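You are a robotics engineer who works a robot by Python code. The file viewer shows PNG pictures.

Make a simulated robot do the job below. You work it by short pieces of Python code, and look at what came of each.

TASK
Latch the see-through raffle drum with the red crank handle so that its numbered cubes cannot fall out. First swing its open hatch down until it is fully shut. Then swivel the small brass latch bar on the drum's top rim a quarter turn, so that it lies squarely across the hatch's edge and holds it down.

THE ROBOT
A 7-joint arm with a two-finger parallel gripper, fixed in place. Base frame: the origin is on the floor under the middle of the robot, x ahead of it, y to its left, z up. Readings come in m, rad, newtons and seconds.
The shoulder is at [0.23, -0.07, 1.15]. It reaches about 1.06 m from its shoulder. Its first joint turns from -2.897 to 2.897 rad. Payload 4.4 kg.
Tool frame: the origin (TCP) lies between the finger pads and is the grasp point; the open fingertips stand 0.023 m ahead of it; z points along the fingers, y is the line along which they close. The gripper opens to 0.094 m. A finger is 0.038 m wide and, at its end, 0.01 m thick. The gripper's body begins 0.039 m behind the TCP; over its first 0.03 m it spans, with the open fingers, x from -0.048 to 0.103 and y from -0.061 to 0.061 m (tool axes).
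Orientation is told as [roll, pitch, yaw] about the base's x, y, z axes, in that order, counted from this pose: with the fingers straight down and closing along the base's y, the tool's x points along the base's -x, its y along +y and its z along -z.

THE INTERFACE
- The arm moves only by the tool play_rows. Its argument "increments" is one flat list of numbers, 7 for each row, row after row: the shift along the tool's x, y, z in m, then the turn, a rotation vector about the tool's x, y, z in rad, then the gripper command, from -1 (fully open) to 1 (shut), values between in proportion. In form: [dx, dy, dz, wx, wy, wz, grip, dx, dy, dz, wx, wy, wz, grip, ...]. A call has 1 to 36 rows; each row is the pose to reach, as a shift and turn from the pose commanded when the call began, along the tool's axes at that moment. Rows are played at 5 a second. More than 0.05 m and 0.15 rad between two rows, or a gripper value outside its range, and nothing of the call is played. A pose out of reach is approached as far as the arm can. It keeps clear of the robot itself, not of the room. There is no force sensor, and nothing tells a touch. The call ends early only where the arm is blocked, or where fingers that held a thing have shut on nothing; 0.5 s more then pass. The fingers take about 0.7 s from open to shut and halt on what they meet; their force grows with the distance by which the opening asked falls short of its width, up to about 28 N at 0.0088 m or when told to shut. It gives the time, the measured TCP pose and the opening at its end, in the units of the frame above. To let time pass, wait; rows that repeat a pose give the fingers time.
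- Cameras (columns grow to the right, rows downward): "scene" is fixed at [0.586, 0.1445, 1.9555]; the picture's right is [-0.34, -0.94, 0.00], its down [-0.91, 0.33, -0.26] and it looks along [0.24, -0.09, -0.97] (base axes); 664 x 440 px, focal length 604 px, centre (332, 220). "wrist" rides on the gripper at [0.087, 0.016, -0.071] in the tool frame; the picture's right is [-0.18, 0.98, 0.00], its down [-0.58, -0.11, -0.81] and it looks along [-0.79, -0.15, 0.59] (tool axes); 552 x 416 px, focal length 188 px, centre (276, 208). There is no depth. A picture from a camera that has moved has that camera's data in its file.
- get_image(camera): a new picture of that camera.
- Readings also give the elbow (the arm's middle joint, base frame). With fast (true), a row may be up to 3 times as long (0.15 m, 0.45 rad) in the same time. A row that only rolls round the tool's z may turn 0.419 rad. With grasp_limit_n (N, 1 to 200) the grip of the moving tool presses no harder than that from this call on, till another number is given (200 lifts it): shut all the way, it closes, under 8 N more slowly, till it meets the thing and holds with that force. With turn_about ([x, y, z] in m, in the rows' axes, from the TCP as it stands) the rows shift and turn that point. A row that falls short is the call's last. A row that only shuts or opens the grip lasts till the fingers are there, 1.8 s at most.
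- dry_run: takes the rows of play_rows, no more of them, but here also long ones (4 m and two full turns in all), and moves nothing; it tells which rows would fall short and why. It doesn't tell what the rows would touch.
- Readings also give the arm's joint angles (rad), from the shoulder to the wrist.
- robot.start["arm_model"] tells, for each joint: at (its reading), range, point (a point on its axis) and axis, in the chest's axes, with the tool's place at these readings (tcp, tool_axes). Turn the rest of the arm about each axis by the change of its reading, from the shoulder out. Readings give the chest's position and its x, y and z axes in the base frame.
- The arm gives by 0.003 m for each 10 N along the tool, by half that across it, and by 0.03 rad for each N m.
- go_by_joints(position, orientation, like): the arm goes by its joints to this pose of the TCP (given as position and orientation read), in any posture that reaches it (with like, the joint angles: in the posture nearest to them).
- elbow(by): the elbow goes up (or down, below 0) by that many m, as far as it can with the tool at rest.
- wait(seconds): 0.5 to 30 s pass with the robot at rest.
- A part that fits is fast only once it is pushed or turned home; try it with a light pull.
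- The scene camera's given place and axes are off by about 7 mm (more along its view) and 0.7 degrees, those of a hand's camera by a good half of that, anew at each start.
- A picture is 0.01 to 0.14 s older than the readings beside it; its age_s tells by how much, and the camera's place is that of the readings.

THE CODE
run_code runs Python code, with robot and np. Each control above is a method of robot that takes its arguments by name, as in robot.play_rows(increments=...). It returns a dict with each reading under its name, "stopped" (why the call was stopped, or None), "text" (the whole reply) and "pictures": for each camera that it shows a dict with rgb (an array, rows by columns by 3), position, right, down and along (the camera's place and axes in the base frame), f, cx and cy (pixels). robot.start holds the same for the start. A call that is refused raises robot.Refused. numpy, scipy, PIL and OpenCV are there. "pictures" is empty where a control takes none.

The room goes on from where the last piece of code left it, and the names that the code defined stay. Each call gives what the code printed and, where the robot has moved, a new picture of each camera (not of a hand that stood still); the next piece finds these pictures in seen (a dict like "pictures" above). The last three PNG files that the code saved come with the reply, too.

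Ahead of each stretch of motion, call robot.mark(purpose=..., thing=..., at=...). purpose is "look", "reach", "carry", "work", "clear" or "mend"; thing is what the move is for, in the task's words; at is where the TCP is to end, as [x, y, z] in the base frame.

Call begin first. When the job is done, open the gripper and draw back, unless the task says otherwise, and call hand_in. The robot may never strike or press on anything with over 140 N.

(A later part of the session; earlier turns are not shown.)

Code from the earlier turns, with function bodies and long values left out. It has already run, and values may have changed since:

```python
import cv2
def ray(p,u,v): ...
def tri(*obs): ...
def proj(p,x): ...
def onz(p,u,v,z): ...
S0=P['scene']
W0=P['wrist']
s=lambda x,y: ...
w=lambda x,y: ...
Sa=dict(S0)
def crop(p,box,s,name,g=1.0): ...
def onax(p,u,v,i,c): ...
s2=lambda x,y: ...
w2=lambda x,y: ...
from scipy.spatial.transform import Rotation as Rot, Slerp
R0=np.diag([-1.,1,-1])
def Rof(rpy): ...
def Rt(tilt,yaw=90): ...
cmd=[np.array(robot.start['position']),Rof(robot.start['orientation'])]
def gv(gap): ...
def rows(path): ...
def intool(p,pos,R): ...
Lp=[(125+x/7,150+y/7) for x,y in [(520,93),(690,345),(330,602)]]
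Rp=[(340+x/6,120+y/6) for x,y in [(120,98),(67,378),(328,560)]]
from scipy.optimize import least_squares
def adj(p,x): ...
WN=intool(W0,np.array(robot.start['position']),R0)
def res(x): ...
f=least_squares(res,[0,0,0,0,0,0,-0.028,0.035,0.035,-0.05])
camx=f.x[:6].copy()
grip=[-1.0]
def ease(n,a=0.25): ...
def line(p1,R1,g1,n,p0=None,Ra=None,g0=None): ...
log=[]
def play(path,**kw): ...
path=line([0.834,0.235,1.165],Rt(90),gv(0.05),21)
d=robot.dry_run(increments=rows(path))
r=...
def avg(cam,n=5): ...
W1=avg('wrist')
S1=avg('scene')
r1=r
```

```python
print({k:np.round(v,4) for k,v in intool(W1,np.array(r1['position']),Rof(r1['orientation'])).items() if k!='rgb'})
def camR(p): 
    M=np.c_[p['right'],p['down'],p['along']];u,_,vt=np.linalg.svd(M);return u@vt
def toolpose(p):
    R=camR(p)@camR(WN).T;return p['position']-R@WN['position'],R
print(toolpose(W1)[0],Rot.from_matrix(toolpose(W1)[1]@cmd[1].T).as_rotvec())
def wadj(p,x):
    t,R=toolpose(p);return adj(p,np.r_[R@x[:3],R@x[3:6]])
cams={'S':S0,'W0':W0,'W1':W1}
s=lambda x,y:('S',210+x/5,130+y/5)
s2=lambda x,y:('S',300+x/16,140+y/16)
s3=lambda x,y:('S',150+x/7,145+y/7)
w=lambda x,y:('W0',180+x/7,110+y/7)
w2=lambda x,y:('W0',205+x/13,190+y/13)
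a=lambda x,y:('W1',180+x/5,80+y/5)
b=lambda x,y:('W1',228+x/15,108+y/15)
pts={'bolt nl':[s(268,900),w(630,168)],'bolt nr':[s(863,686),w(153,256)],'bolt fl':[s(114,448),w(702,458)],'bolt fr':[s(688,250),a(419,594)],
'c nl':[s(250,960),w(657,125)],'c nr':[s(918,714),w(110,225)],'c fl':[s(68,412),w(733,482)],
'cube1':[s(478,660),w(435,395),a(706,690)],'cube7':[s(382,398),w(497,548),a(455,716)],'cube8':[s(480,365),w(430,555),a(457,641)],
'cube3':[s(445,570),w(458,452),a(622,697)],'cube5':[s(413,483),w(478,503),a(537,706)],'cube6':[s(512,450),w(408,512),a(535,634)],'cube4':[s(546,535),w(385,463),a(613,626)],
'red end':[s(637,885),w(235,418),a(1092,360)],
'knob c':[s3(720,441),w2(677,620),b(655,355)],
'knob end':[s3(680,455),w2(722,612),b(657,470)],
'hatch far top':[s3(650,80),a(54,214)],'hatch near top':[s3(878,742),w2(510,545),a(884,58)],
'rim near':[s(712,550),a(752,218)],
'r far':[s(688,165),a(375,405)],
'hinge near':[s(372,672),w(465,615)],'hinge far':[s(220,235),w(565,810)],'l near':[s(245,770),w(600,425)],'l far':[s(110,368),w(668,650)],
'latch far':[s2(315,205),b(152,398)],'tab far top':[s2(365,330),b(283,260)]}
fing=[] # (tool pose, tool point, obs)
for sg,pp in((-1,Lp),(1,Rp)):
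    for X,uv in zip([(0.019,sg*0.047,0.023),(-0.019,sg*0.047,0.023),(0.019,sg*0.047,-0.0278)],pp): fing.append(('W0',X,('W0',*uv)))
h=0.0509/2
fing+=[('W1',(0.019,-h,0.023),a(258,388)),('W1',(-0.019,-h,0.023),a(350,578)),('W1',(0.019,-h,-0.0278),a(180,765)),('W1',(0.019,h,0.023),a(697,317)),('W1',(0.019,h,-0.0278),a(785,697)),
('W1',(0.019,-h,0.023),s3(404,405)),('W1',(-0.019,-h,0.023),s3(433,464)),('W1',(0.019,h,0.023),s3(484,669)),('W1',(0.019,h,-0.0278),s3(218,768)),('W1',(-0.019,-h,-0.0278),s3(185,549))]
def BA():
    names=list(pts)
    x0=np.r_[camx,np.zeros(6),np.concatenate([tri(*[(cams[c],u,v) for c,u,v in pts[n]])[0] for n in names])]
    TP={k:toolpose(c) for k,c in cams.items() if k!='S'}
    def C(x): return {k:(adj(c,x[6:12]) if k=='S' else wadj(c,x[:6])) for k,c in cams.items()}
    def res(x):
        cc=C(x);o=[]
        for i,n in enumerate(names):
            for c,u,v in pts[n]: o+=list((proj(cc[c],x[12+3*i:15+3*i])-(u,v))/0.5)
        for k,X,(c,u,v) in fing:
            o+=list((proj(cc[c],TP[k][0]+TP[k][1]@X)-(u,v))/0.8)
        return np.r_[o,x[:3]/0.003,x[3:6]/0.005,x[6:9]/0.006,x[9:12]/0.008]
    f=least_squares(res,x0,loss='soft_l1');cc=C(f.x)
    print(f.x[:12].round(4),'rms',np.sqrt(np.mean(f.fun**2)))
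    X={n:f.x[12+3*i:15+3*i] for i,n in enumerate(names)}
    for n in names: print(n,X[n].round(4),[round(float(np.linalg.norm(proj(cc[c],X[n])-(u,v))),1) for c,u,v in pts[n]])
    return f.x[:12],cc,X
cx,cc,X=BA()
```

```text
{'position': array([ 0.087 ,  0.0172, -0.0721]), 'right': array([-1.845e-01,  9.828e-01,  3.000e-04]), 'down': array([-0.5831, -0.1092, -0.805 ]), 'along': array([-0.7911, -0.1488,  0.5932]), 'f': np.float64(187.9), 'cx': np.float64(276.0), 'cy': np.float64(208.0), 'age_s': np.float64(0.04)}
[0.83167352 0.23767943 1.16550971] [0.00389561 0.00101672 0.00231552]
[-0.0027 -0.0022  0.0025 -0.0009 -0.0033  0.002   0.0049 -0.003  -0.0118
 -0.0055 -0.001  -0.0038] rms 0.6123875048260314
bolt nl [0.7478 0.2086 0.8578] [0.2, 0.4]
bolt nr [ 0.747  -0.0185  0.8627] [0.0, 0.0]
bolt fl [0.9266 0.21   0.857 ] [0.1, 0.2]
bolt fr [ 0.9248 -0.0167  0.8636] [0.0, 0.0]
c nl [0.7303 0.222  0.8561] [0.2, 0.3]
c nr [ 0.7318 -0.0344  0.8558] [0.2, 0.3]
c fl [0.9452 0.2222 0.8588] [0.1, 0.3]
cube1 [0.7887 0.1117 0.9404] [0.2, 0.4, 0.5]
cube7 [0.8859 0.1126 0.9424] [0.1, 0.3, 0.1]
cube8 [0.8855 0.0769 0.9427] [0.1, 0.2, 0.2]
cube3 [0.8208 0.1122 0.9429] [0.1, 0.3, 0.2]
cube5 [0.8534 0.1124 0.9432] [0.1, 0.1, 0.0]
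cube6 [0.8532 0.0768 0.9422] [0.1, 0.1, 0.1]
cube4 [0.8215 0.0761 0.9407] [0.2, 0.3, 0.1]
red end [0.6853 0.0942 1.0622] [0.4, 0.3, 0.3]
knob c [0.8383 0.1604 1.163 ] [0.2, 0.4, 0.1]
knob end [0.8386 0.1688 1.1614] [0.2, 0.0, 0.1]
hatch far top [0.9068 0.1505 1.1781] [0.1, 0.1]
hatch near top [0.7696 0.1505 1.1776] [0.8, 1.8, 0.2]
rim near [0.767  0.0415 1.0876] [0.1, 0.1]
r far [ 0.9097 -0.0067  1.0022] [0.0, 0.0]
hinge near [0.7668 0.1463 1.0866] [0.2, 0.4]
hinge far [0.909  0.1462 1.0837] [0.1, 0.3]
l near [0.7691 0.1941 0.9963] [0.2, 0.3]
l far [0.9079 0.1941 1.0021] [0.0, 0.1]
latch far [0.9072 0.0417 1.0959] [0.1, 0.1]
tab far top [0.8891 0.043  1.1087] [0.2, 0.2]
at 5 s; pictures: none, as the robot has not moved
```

```python
WN['position']=np.array([0.087,0.016,-0.071])
pts['hatch near bot']=[s3(975,803),w2(487,143)]
pts['hatch near top']=[s3(878,742),w2(515,540),a(884,58)]
cx,cc,X=BA()
print(toolpose(W1)[0])
for uv in [(330,517),(690,470),(330,495),(690,452)]:
    print(uv,[onax(cc['W1'],*a(*uv)[1:],1,y) for y in (0.134,0.138,0.142)])
for uv in [(330,535),(690,488)]: print('rod',onax(cc['W1'],*a(*uv)[1:],1,0.146))
for uv in [(178,412),(833,335)]: print('side',[onax(cc['W1'],*a(*uv)[1:],0,x) for x in (0.907,0.7695)])
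for uv in [(283,260),(468,236),(497,345),(325,370),(152,398),(160,440),(452,450)]: print('latch',uv,onax(cc['W1'],*b(*uv)[1:],1,0.043))
def overlay(p,box,sc,name,lines,g=0.7):
    crop(p,box,sc,name,g);im=cv2.imread(name)
    for L in lines:
        q=np.array([(proj(p,x)-box[:2])*sc for x in L]).round().astype(np.int32)
        cv2.polylines(im,[q],False,(0,255,0),1,cv2.LINE_AA)
    cv2.imwrite(name,im)
H=np.array([0.8385,0.1375,1.090])
def hp(th,x,r,n):
    t=np.radians(th);return H+np.array([x,0,0])+r*np.array([0,-np.cos(t),np.sin(t)])+n*np.array([0,np.sin(t),np.cos(t)])
def model(th):
    L=[[hp(th,x,r,n) for x,r in((-.069,0),(-.069,.089),(.069,.089),(.069,0),(-.069,0))] for n in(-.002,.002)]
    L+=[[hp(th,.008*np.cos(u),.076+.008*np.sin(u),n) for u in np.linspace(0,2*np.pi,25)] for n in(.002,.020)]
    return L
overlay(cc['W1'],(180,80,410,245),5,'a.png',model(98.5))
overlay(cc['W0'],(205,190,280,250),13,'b.png',model(98.5))
overlay(cc['S'],(225,145,315,280),8,'c.png',model(98.5))
```

```text
[-0.0016 -0.0025  0.0031 -0.0011 -0.0057  0.0022  0.0048 -0.0037 -0.0103
 -0.005  -0.001  -0.0043] rms 0.5718352965352459
bolt nl [0.748  0.2084 0.8579] [0.2, 0.4]
bolt nr [ 0.7472 -0.019   0.8626] [0.0, 0.0]
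bolt fl [0.9269 0.2097 0.8575] [0.1, 0.2]
bolt fr [ 0.9255 -0.0175  0.8625] [0.0, 0.0]
c nl [0.7305 0.2218 0.8563] [0.2, 0.3]
c nr [ 0.7319 -0.0349  0.8557] [0.2, 0.3]
c fl [0.9456 0.2219 0.8593] [0.1, 0.3]
cube1 [0.7889 0.1113 0.9402] [0.2, 0.3, 0.4]
cube7 [0.8865 0.1121 0.9422] [0.1, 0.3, 0.1]
cube8 [0.886  0.0764 0.9424] [0.1, 0.1, 0.1]
cube3 [0.8212 0.1118 0.9427] [0.1, 0.2, 0.1]
cube5 [0.8539 0.112  0.943 ] [0.1, 0.1, 0.0]
cube6 [0.8537 0.0763 0.9419] [0.1, 0.2, 0.1]
cube4 [0.8218 0.0756 0.9404] [0.2, 0.3, 0.1]
red end [0.6853 0.0937 1.0622] [0.5, 0.3, 0.3]
knob c [0.8386 0.1599 1.1636] [0.2, 0.5, 0.1]
knob end [0.8389 0.1683 1.1619] [0.2, 0.2, 0.1]
hatch far top [0.9072 0.15   1.1787] [0.1, 0.1]
hatch near top [0.7699 0.1502 1.1783] [0.8, 1.0, 0.2]
rim near [0.7672 0.0409 1.0878] [0.1, 0.1]
r far [ 0.9102 -0.0075  1.0019] [0.0, 0.0]
hinge near [0.7672 0.1459 1.0863] [0.2, 0.3]
hinge far [0.9095 0.1457 1.0837] [0.1, 0.3]
l near [0.7694 0.1938 0.996 ] [0.2, 0.4]
l far [0.9084 0.1937 1.0021] [0.0, 0.1]
latch far [0.9077 0.041  1.0961] [0.1, 0.1]
tab far top [0.8895 0.0423 1.1089] [0.2, 0.2]
hatch near bot [0.7696 0.1367 1.0934] [0.1, 0.2]
[0.83197536 0.23727662 1.16640784]
(330, 517) [array([0.8905, 0.134 , 1.0814]), array([0.8888, 0.138 , 1.0854]), array([0.8872, 0.142 , 1.0894])]
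(690, 470) [array([0.7975, 0.134 , 1.081 ]), array([0.798, 0.138, 1.085]), array([0.7984, 0.142 , 1.089 ])]
(330, 495) [array([0.888 , 0.134 , 1.0892]), array([0.8864, 0.138 , 1.093 ]), array([0.8847, 0.142 , 1.0968])]
(690, 452) [array([0.7974, 0.134 , 1.0871]), array([0.7979, 0.138 , 1.091 ]), array([0.7984, 0.142 , 1.0948])]
rod [0.8875 0.146  1.0871]
rod [0.799  0.146  1.0872]
side [array([0.907 , 0.1469, 1.1316]), array([0.7695, 0.392 , 1.3185])]
side [array([0.907 , 0.5999, 1.4879]), array([0.7695, 0.142 , 1.1219])]
latch (283, 260) [0.889  0.043  1.1092]
latch (468, 236) [0.8705 0.043  1.1082]
latch (497, 345) [0.8706 0.043  1.0964]
latch (325, 370) [0.8885 0.043  1.097 ]
latch (152, 398) [0.9069 0.043  1.0972]
latch (160, 440) [0.9078 0.043  1.0924]
latch (452, 450) [0.8781 0.043  1.0857]
at 5 s; pictures: a.png, b.png, c.png
```

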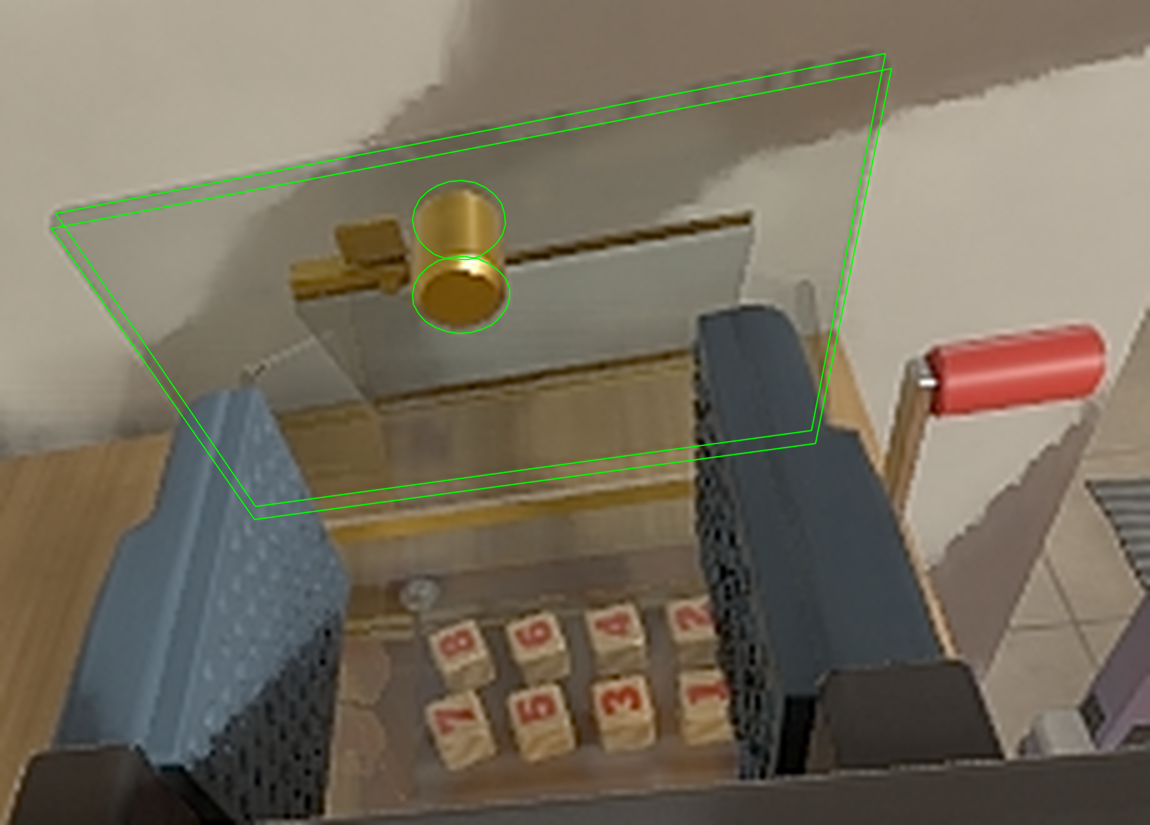

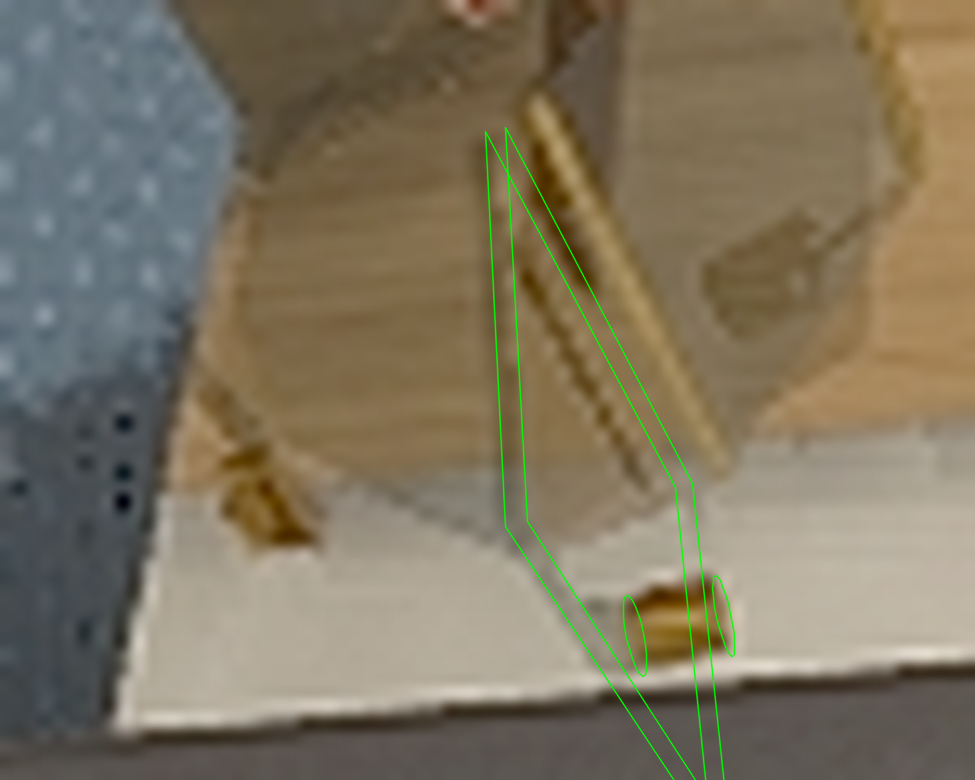

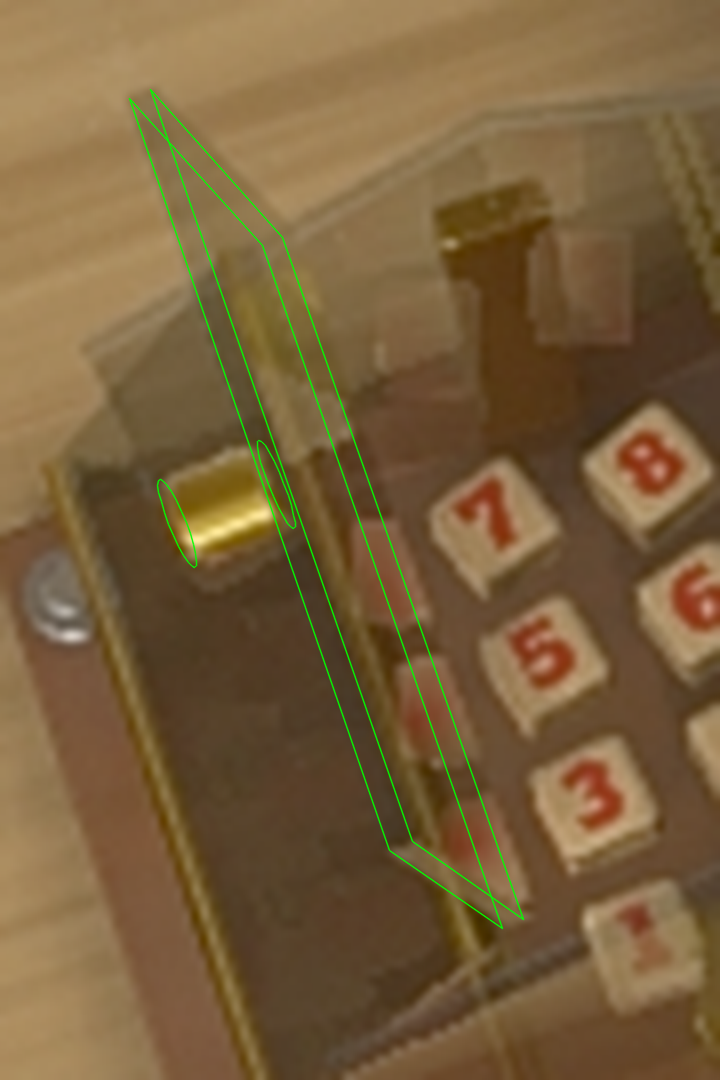

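```python
cmd[0]=(np.array(r1['position'])+toolpose(W1)[0])/2
G=hp(98.5,0,0.0765,0.0295);print(G)
path=line(G,Rt(95),gv(0.034),6)
path.append((G,Rt(95),1.0))
d=robot.dry_run(increments=rows(path));print(d['text'])
if 'every row' in d['text']:
    robot.mark(purpose='reach',thing="the raffle drum's hatch (its knob)",at=[float(x) for x in G])
    r2=play(path,grasp_limit_n=8)
    W2=avg('wrist');S2=avg('scene');print(toolpose(W2)[0])
    overlay(wadj(W2,cx[:6]),(130,100,430,260),4,'a.png',model(98.5))
    overlay(adj(S2,cx[6:]),(190,135,390,320),5,'b.png',model(98.5))
```

```text
[0.8385     0.17798339 1.16129934]
every row is in reach
time: 8.6
position: [0.8395, 0.1763, 1.1604]
orientation: [-3.13, 1.484, -1.552]
finger_gap: 0.0157
joint angles: [-0.955, 1.035, -0.616, 1.354, -0.88, 1.775, -0.958]
elbow: [0.4918, 0.2586, 1.356]
joints allow a turn about the tool's z of: [5.061, -2.094]
chest position: [0.2316, -0.0001, 1.1487]
chest axes: [[1.0, 0.0, -0.0016], [0.0, 1.0, -0.0006], [0.0016, 0.0006, 1.0]]
stopped None cmd [0.8385 0.178  1.1613] dR [ 0.0005 -0.001   0.0072]
[0.84013914 0.17741823 1.16030737]
at 9 s; pictures: scene, wrist, a.png, b.png
```

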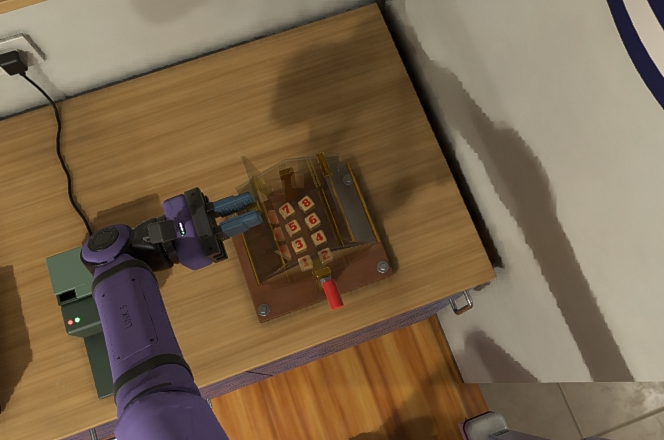

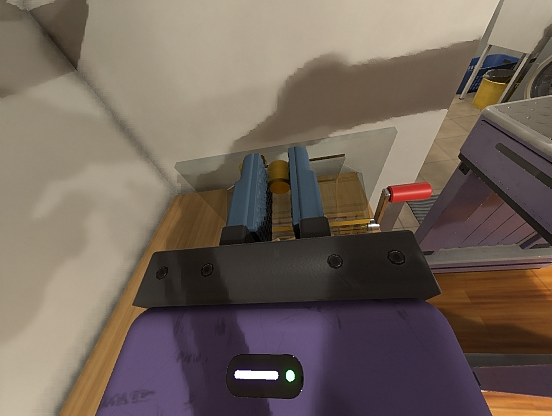

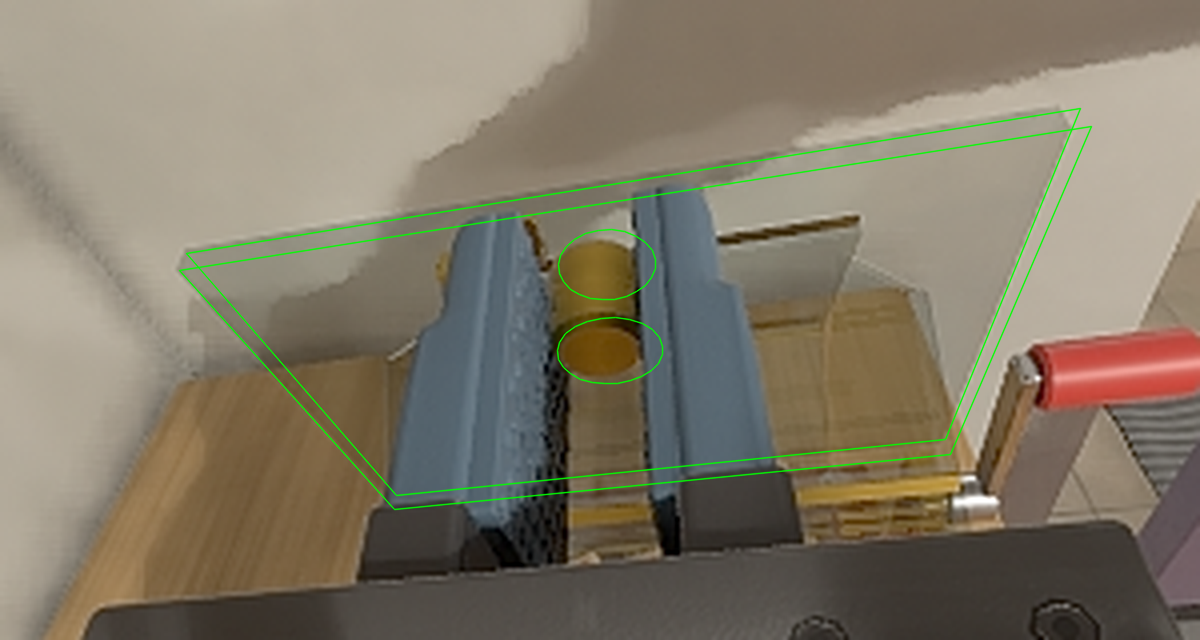

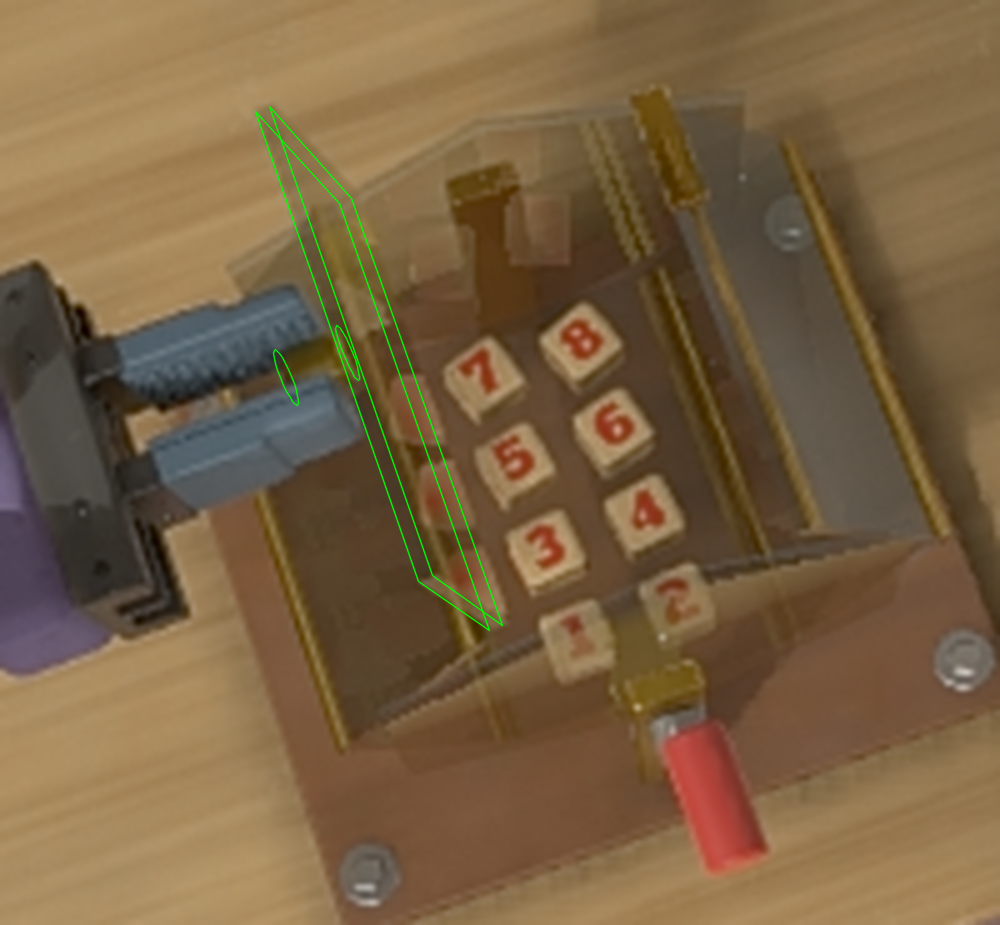

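```python
def arc(t0,t1,n):
    return [(hp(t,0,0.0765,0.0295),Rt(t*95/98.5),1.0) for t in t0+(t1-t0)*ease(n)]
path=arc(98.5,2.5,20)
d=robot.dry_run(increments=rows(path));print(d['text'])
if 'every row' in d['text']:
    robot.mark(purpose='work',thing="the raffle drum's hatch",at=[float(x) for x in path[-1][0]])
    r3=play(path)
    W3=avg('wrist');S3=avg('scene');print(toolpose(W3)[0])
    overlay(wadj(W3,cx[:6]),(130,100,430,260),4,'a.png',model(2.5))
    crop(W3,(130,100,430,260),4,'c.png',0.7)
    overlay(adj(S3,cx[6:]),(210,130,410,330),5,'b.png',model(2.5))
```

```text
every row is in reach
time: 12.8
position: [0.8407, 0.0586, 1.1217]
orientation: [-0.005, 0.044, 1.567]
finger_gap: 0.0157
joint angles: [-0.323, 0.541, -0.138, 1.716, 0.038, 0.892, -1.388]
elbow: [0.4921, 0.0128, 1.5287]
joints allow a turn about the tool's z of: [5.236, -2.443]
chest position: [0.2314, 0.0006, 1.1488]
chest axes: [[1.0, 0.0, -0.0018], [0.0, 1.0, 0.0001], [0.0018, -0.0001, 1.0]]
stopped None cmd [0.8385 0.0624 1.1228] dR [-0.0019 -0.005  -0.0036]
[0.83889123 0.05996825 1.12279463]
at 13 s; pictures: scene, wrist, a.png, c.png, b.png
```

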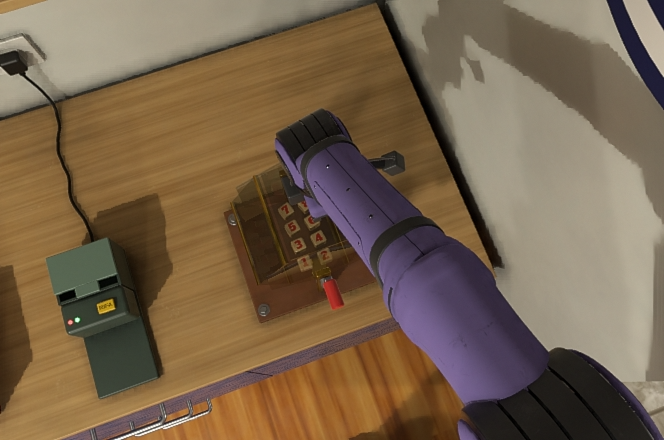

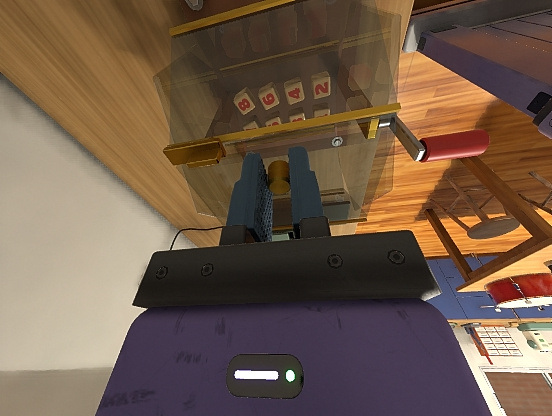

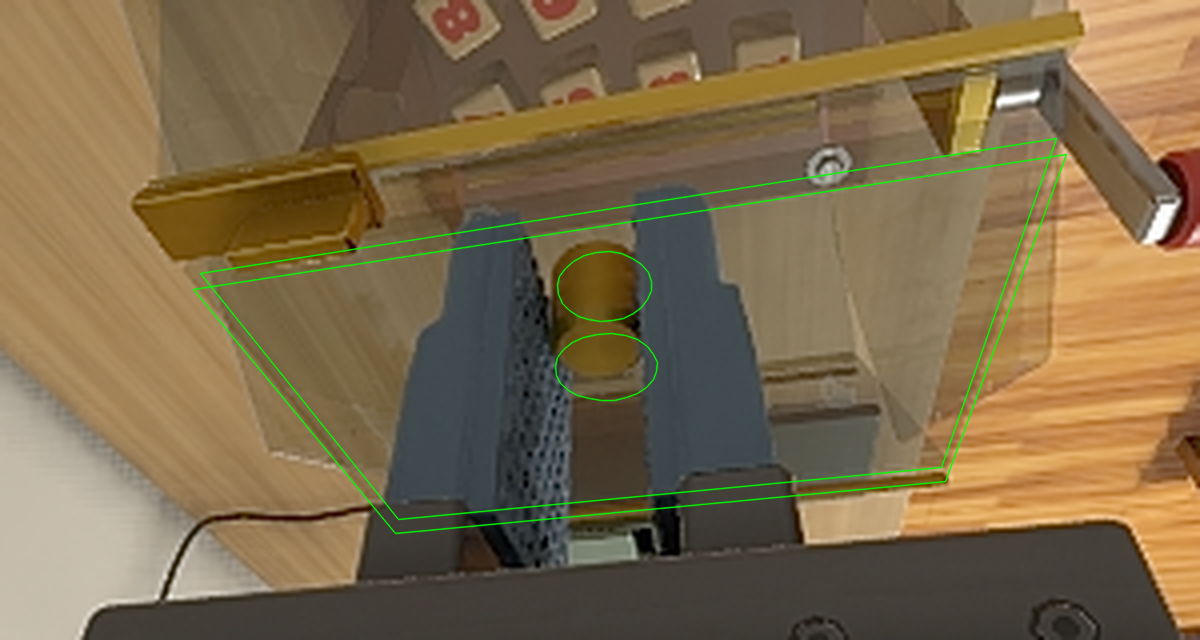

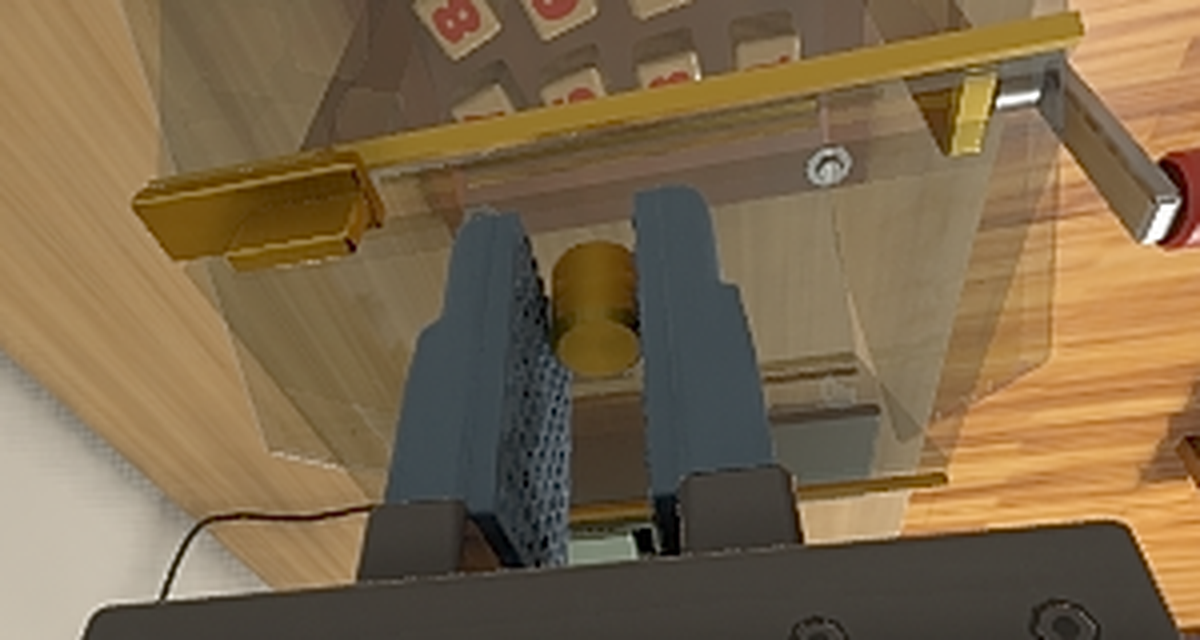

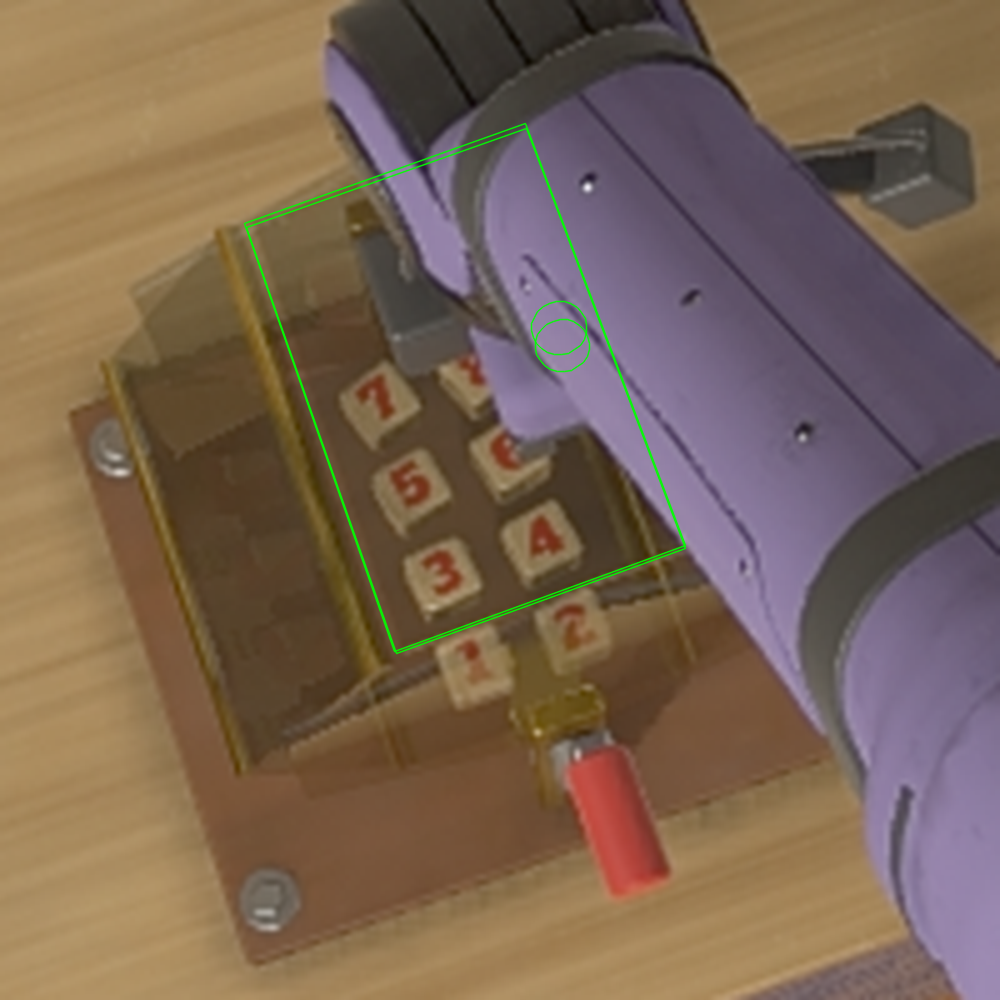

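```python
W3=avg('wrist',12)
crop(W3,(155,130,245,190),12,'a.png',0.7)
crop(W3,(320,92,420,162),11,'b.png',0.8)
crop(W3,(140,0,500,240),3,'c.png',0.8)
def shift(A,B,box):
    x0,y0,x1,y1=box
    ga=np.asarray(A['rgb'],np.float32);gb=np.asarray(B['rgb'],np.float32)
    ga=cv2.resize(ga[y0:y1,x0:x1],None,fx=10,fy=10,interpolation=cv2.INTER_CUBIC);gb=cv2.resize(gb[y0-6:y1+6,x0-6:x1+6],None,fx=10,fy=10,interpolation=cv2.INTER_CUBIC)
    m=cv2.matchTemplate(gb,ga,cv2.TM_CCOEFF_NORMED);_,v,_,l=cv2.minMaxLoc(m);return (np.array(l)-60)/10,round(v,2)
for B in(S2,S3): print(shift(S1,B,(322,285,346,312)),shift(S1,B,(284,218,308,254)),shift(S1,B,(254,300,274,320)))
```

```text
(array([0., 0.]), 1.0) (array([0., 0.]), 1.0) (array([0., 0.]), 1.0)
(array([ 0.7, -0.1]), 0.99) (array([-0.7,  0.2]), 0.96) (array([0., 0.]), 0.99)
at 13 s; pictures: a.png, b.png, c.png
```

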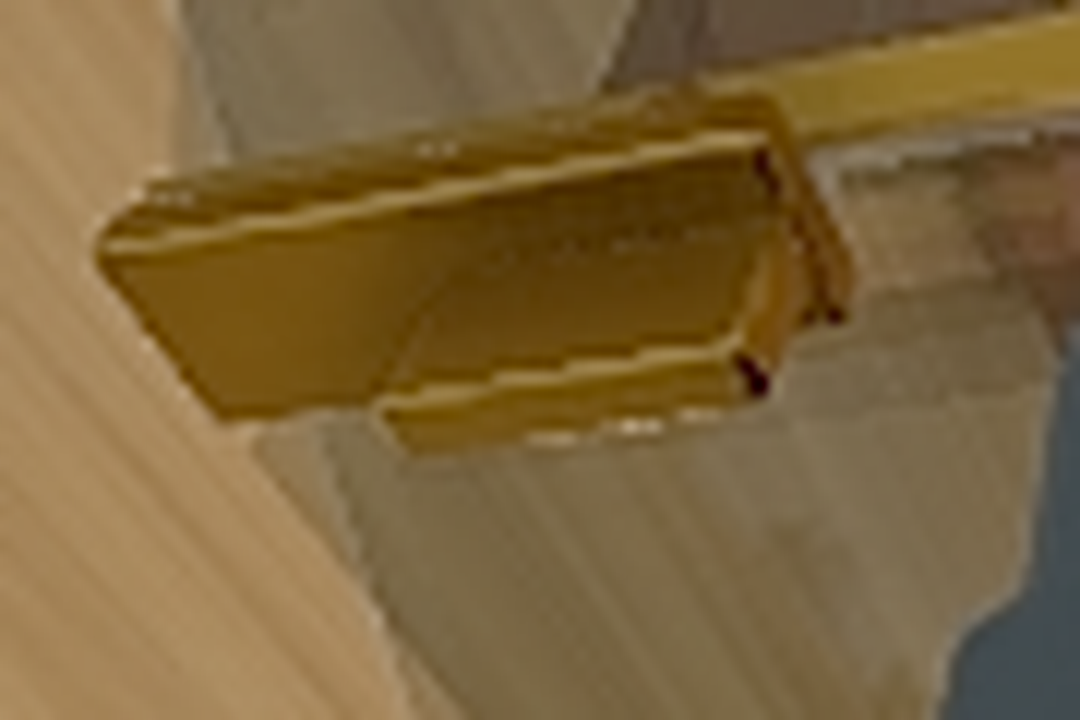

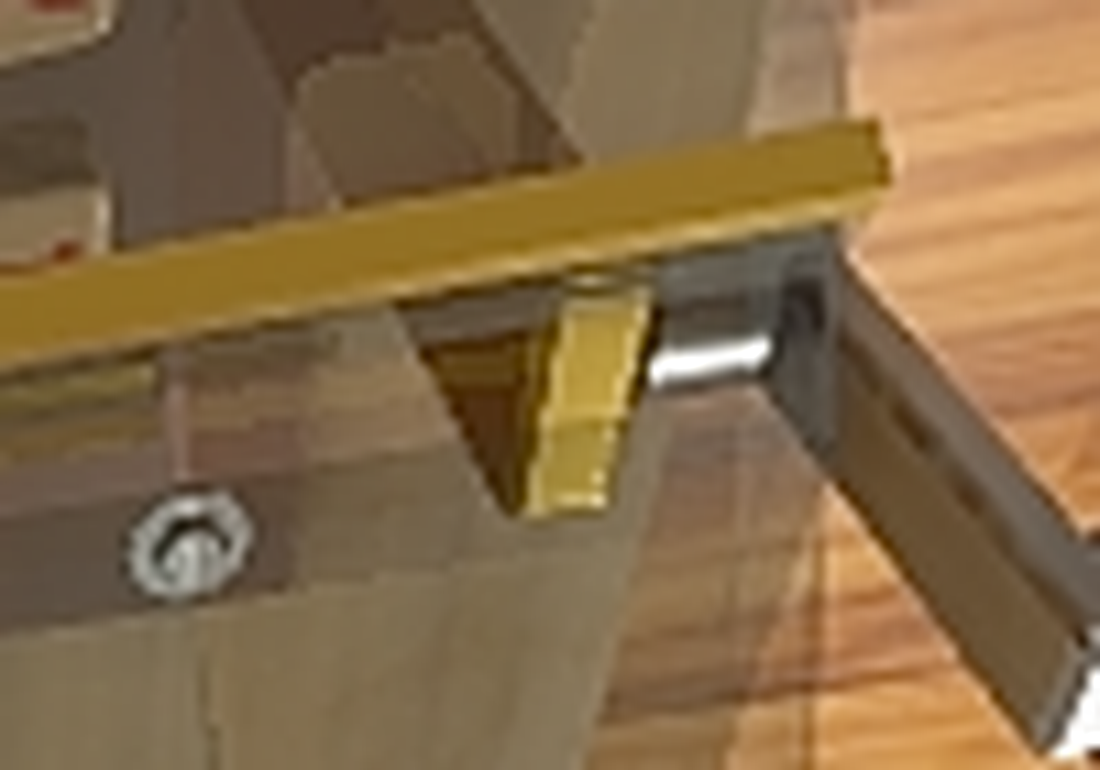

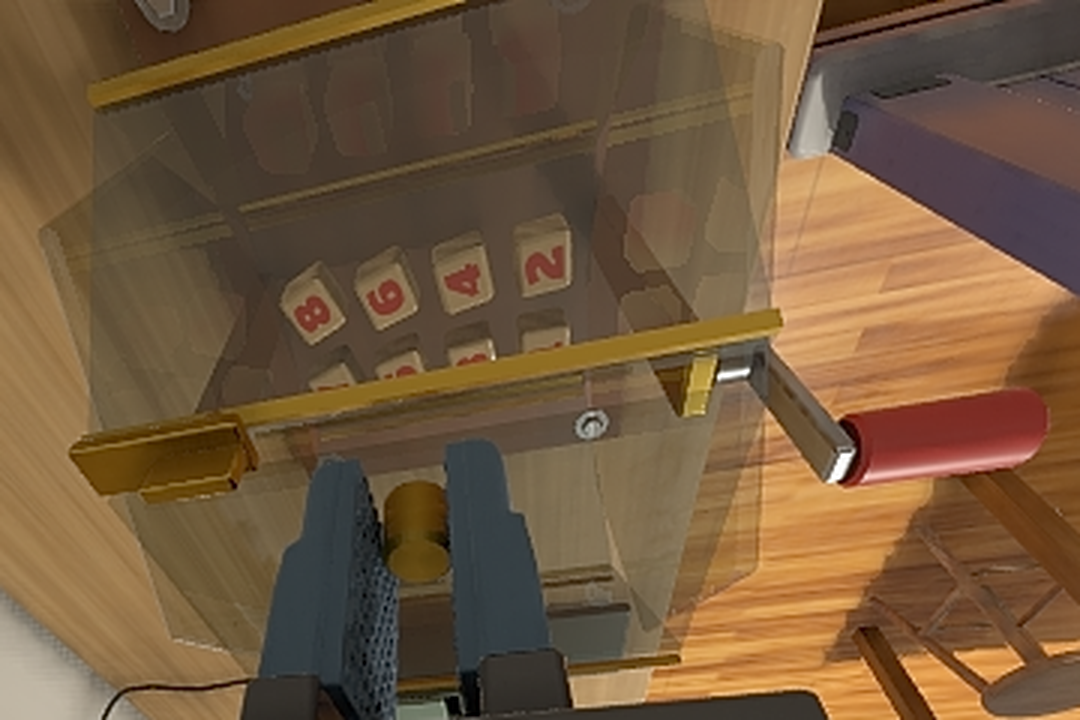

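```python
AX=np.array([0.838,0.0935,1.0005])
def undrum(p,ang):
    Q=Rot.from_euler('x',-ang,degrees=True).as_matrix();q=dict(p);q['position']=AX+Q@(p['position']-AX)
    for k in('right','down','along'):q[k]=Q@p[k]
    return q
def fuse(p,r):
    q=dict(p);q['position']=p['position']+(np.array(r['position'])-toolpose(p)[0])/2;return q
cams={'S':S0,'W0':fuse(W0,robot.start),'W1':fuse(W1,r1),'W2':fuse(W2,r2),'W3':undrum(fuse(W3,r3),1.0)}
c2=lambda x,y:('W2',130+x/4,100+y/4)
a3=lambda x,y:('W3',155+x/12,130+y/12)
b3=lambda x,y:('W3',320+x/11,92+y/11)
c3=lambda x,y:('W3',140+x/3,0+y/3)
pts['cube8'].append(c3(313,314));pts['cube6'].append(c3(386,298));pts['cube4'].append(c3(464,281))
pts['red end']+= [c3(1035,425)]
pts['rim near']+=[b3(885,160),c2(860,220)]
pts['r far'].append(c3(92,95))
pts['hinge near']+=[c3(680,659),c2(961,484)]
pts['latch far'].append(a3(160,340))
pts['tab far top'].append(a3(392,435))
pts['tab near top']=[b(468,236),a3(758,372)]
pts['bar near']=[s2(447,570),a3(805,232)]
pts['hatch far top'].append(c2(181,257));pts['hatch near top'].append(c2(1066,116))
pts['knob end'].append(c2(600,348))
pts['crank top']=[a(920,372),c2(1024,368),c3(843,464)]
def BA():
    names=list(pts);wk=[k for k in cams if k!='S'];n0=12+3*len(wk)
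    x0=np.r_[camx,np.zeros(n0-6),np.concatenate([tri(*[(cams[c],u,v) for c,u,v in pts[n]])[0] for n in names])]
    TP={k:toolpose(cams[k]) for k in wk}
    def D(x): return {k:x[12+3*i:15+3*i] for i,k in enumerate(wk)}
    def C(x):
        d=D(x);return {k:(adj(c,x[6:12]) if k=='S' else adj(c,np.r_[TP[k][1]@x[:3]+d[k],TP[k][1]@x[3:6]])) for k,c in cams.items()}
    def res(x):
        cc=C(x);o=[];d=D(x)
        for i,n in enumerate(names):
            for c,u,v in pts[n]: o+=list((proj(cc[c],x[n0+3*i:n0+3+3*i])-(u,v))/0.5)
        for k,X,(c,u,v) in fing:
            o+=list((proj(cc[c],TP[k][0]+d[k]+TP[k][1]@X)-(u,v))/0.8)
        return np.r_[o,x[:3]/0.003,x[3:6]/0.005,x[6:9]/0.006,x[9:12]/0.008,x[12:n0]/0.0008]
    f=least_squares(res,x0,loss='soft_l1');cc=C(f.x)
    print(f.x[:12].round(4),{k:v.round(4) for k,v in D(f.x).items()},'rms',np.sqrt(np.mean(f.fun**2)))
    X={n:f.x[n0+3*i:n0+3+3*i] for i,n in enumerate(names)}
    for n in names: print(n,X[n].round(4),[round(float(np.linalg.norm(proj(cc[c],X[n])-(u,v))),1) for c,u,v in pts[n]])
    return f.x[:12],cc,X
cx,cc,X=BA()
zb=X['latch far'][2];zt=X['tab far top'][2]
for uv in[(95,255),(222,425),(770,135),(840,325),(455,268),(785,215)]: print('bar',onz(cc['W3'],*a3(*uv)[1:],zb))
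for uv in[(372,408),(412,460),(740,343),(775,400)]: print('tab',onz(cc['W3'],*a3(*uv)[1:],zt))
print('bar under',onax(cc['W3'],*a3(140,185)[1:],0,X['latch far'][0]))
for uv in[(800,355),(790,420)]: print('hatch edge',[onax(cc['W3'],*a3(*uv)[1:],1,y) for y in(0.048,0.05)])
print('knob top',[onz(cc['W3'],130+600/4,100+349/4,z) for z in (1.106,1.11)])
```

```text
[-0.0018 -0.0021  0.003   0.0009 -0.0046  0.0057  0.0019 -0.004  -0.0066
 -0.0079 -0.004  -0.0018] {'W0': array([-0.0001, -0.0001,  0.0003]), 'W1': array([ 0.    , -0.0006, -0.0003]), 'W2': array([-0.0002,  0.0002,  0.0003]), 'W3': array([ 0.0002,  0.0005, -0.0002])} rms 0.6556923208930773
bolt nl [0.7491 0.2058 0.8556] [0.2, 0.3]
bolt nr [ 0.7491 -0.0234  0.8586] [0.0, 0.0]
bolt fl [0.9292 0.2075 0.855 ] [0.2, 0.4]
bolt fr [ 0.9285 -0.0212  0.8601] [0.0, 0.0]
c nl [0.7314 0.2193 0.854 ] [0.2, 0.5]
c nr [ 0.7338 -0.0395  0.8514] [0.2, 0.3]
c fl [0.948  0.2198 0.8569] [0.1, 0.2]
cube1 [0.7904 0.1084 0.9379] [0.2, 0.3, 0.4]
cube7 [0.8886 0.1094 0.9401] [0.1, 0.4, 0.1]
cube8 [0.8887 0.0733 0.94  ] [0.3, 0.2, 0.2, 0.3]
cube3 [0.8229 0.109  0.9404] [0.1, 0.2, 0.1]
cube5 [0.8557 0.1092 0.9408] [0.1, 0.2, 0.0]
cube6 [0.8563 0.0732 0.9393] [0.3, 0.1, 0.3, 0.5]
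cube4 [0.8238 0.0729 0.9387] [0.5, 0.1, 0.2, 0.2]
red end [0.685  0.0898 1.0612] [1.1, 0.7, 1.2, 1.0]
knob c [0.8395 0.1581 1.1631] [0.2, 0.5, 0.1]
knob end [0.8397 0.1663 1.1617] [0.2, 0.2, 0.4, 0.4]
hatch far top [0.9084 0.1483 1.1783] [0.3, 0.3, 0.2]
hatch near top [0.7706 0.1482 1.1776] [1.0, 1.3, 0.0, 0.1]
rim near [0.7685 0.0374 1.0857] [0.3, 0.4, 0.3, 0.5]
r far [ 0.9123 -0.0099  1.0015] [0.4, 0.1, 0.1]
hinge near [0.7682 0.1448 1.0858] [1.0, 0.0, 0.4, 0.3]
hinge far [0.9112 0.1437 1.0829] [0.1, 0.2]
l near [0.7702 0.1916 0.995 ] [0.1, 0.2]
l far [0.9101 0.1917 1.0009] [0.1, 0.2]
latch far [0.9089 0.0389 1.0955] [0.6, 0.2, 0.2]
tab far top [0.8911 0.0391 1.1074] [0.7, 0.3, 0.2]
hatch near bot [0.7703 0.1345 1.0927] [0.0, 0.0]
tab near top [0.8721 0.0391 1.1068] [0.1, 0.0]
bar near [0.8718 0.0389 1.0956] [0.4, 0.1]
crank top [0.7306 0.0907 1.0646] [0.1, 0.7, 0.4]
bar [0.9087 0.0335 1.0955]
bar [0.9088 0.0446 1.0955]
bar [0.8714 0.0336 1.0955]
bar [0.8725 0.0446 1.0955]
bar [0.8907 0.0377 1.0955]
bar [0.8726 0.0379 1.0955]
tab [0.8911 0.0373 1.1074]
tab [0.8909 0.0406 1.1074]
tab [0.8719 0.037  1.1074]
tab [0.8716 0.0404 1.1074]
bar under [0.9089 0.0335 1.089 ]
hatch edge [array([0.8769, 0.048 , 1.0924]), array([0.8784, 0.05  , 1.0893])]
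hatch edge [array([0.8762, 0.048 , 1.0982]), array([0.8777, 0.05  , 1.0953])]
knob top [array([0.841 , 0.0667, 1.106 ]), array([0.8403, 0.0629, 1.11  ])]
at 13 s; pictures: none, as the robot has not moved
```

```python
T=cmd[0]+np.array([0,0.0012,-0.0078])
robot.mark(purpose='work',thing="the raffle drum's hatch",at=[float(x) for x in T])
r4=play(line(T,Rt(0),1.0,4))
W4=avg('wrist',10);S4=avg('scene');print(toolpose(W4)[0])
print(shift(S1,S4,(322,285,346,312)),shift(S1,S4,(284,218,308,254)))
print('knob in hand',shift(W3,W4,(268,158,290,196)),'latch',shift(W3,W4,(165,138,225,170)))
crop(W4,(155,130,245,190),12,'a.png',0.7)
crop(W4,(320,92,420,162),11,'b.png',0.8)
crop(W4,(130,100,430,260),4,'c.png',0.7)
```

```text
time: 13.8
position: [0.8398, 0.0612, 1.1181]
orientation: [-0.005, 0.005, 1.567]
finger_gap: 0.0157
joint angles: [-0.297, 0.543, -0.117, 1.723, 0.073, 0.876, -1.415]
elbow: [0.4964, 0.0062, 1.5288]
joints allow a turn about the tool's z of: [5.236, -2.443]
chest position: [0.2309, 0.0005, 1.1489]
chest axes: [[1.0, 0.0, -0.0014], [0.0, 1.0, 0.0001], [0.0014, -0.0001, 1.0]]
stopped None cmd [0.8385 0.0636 1.115 ] dR [-0.005  -0.005  -0.0038]
[0.83905622 0.06007431 1.11964423]
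(array([0.1, 0. ]), 1.0) (array([-0.1,  0. ]), 0.98)
knob in hand (array([0., 0.]), 0.96) latch (array([-2.3,  5.6]), 0.82)
at 14 s; pictures: scene, wrist, a.png, b.png, c.png
```

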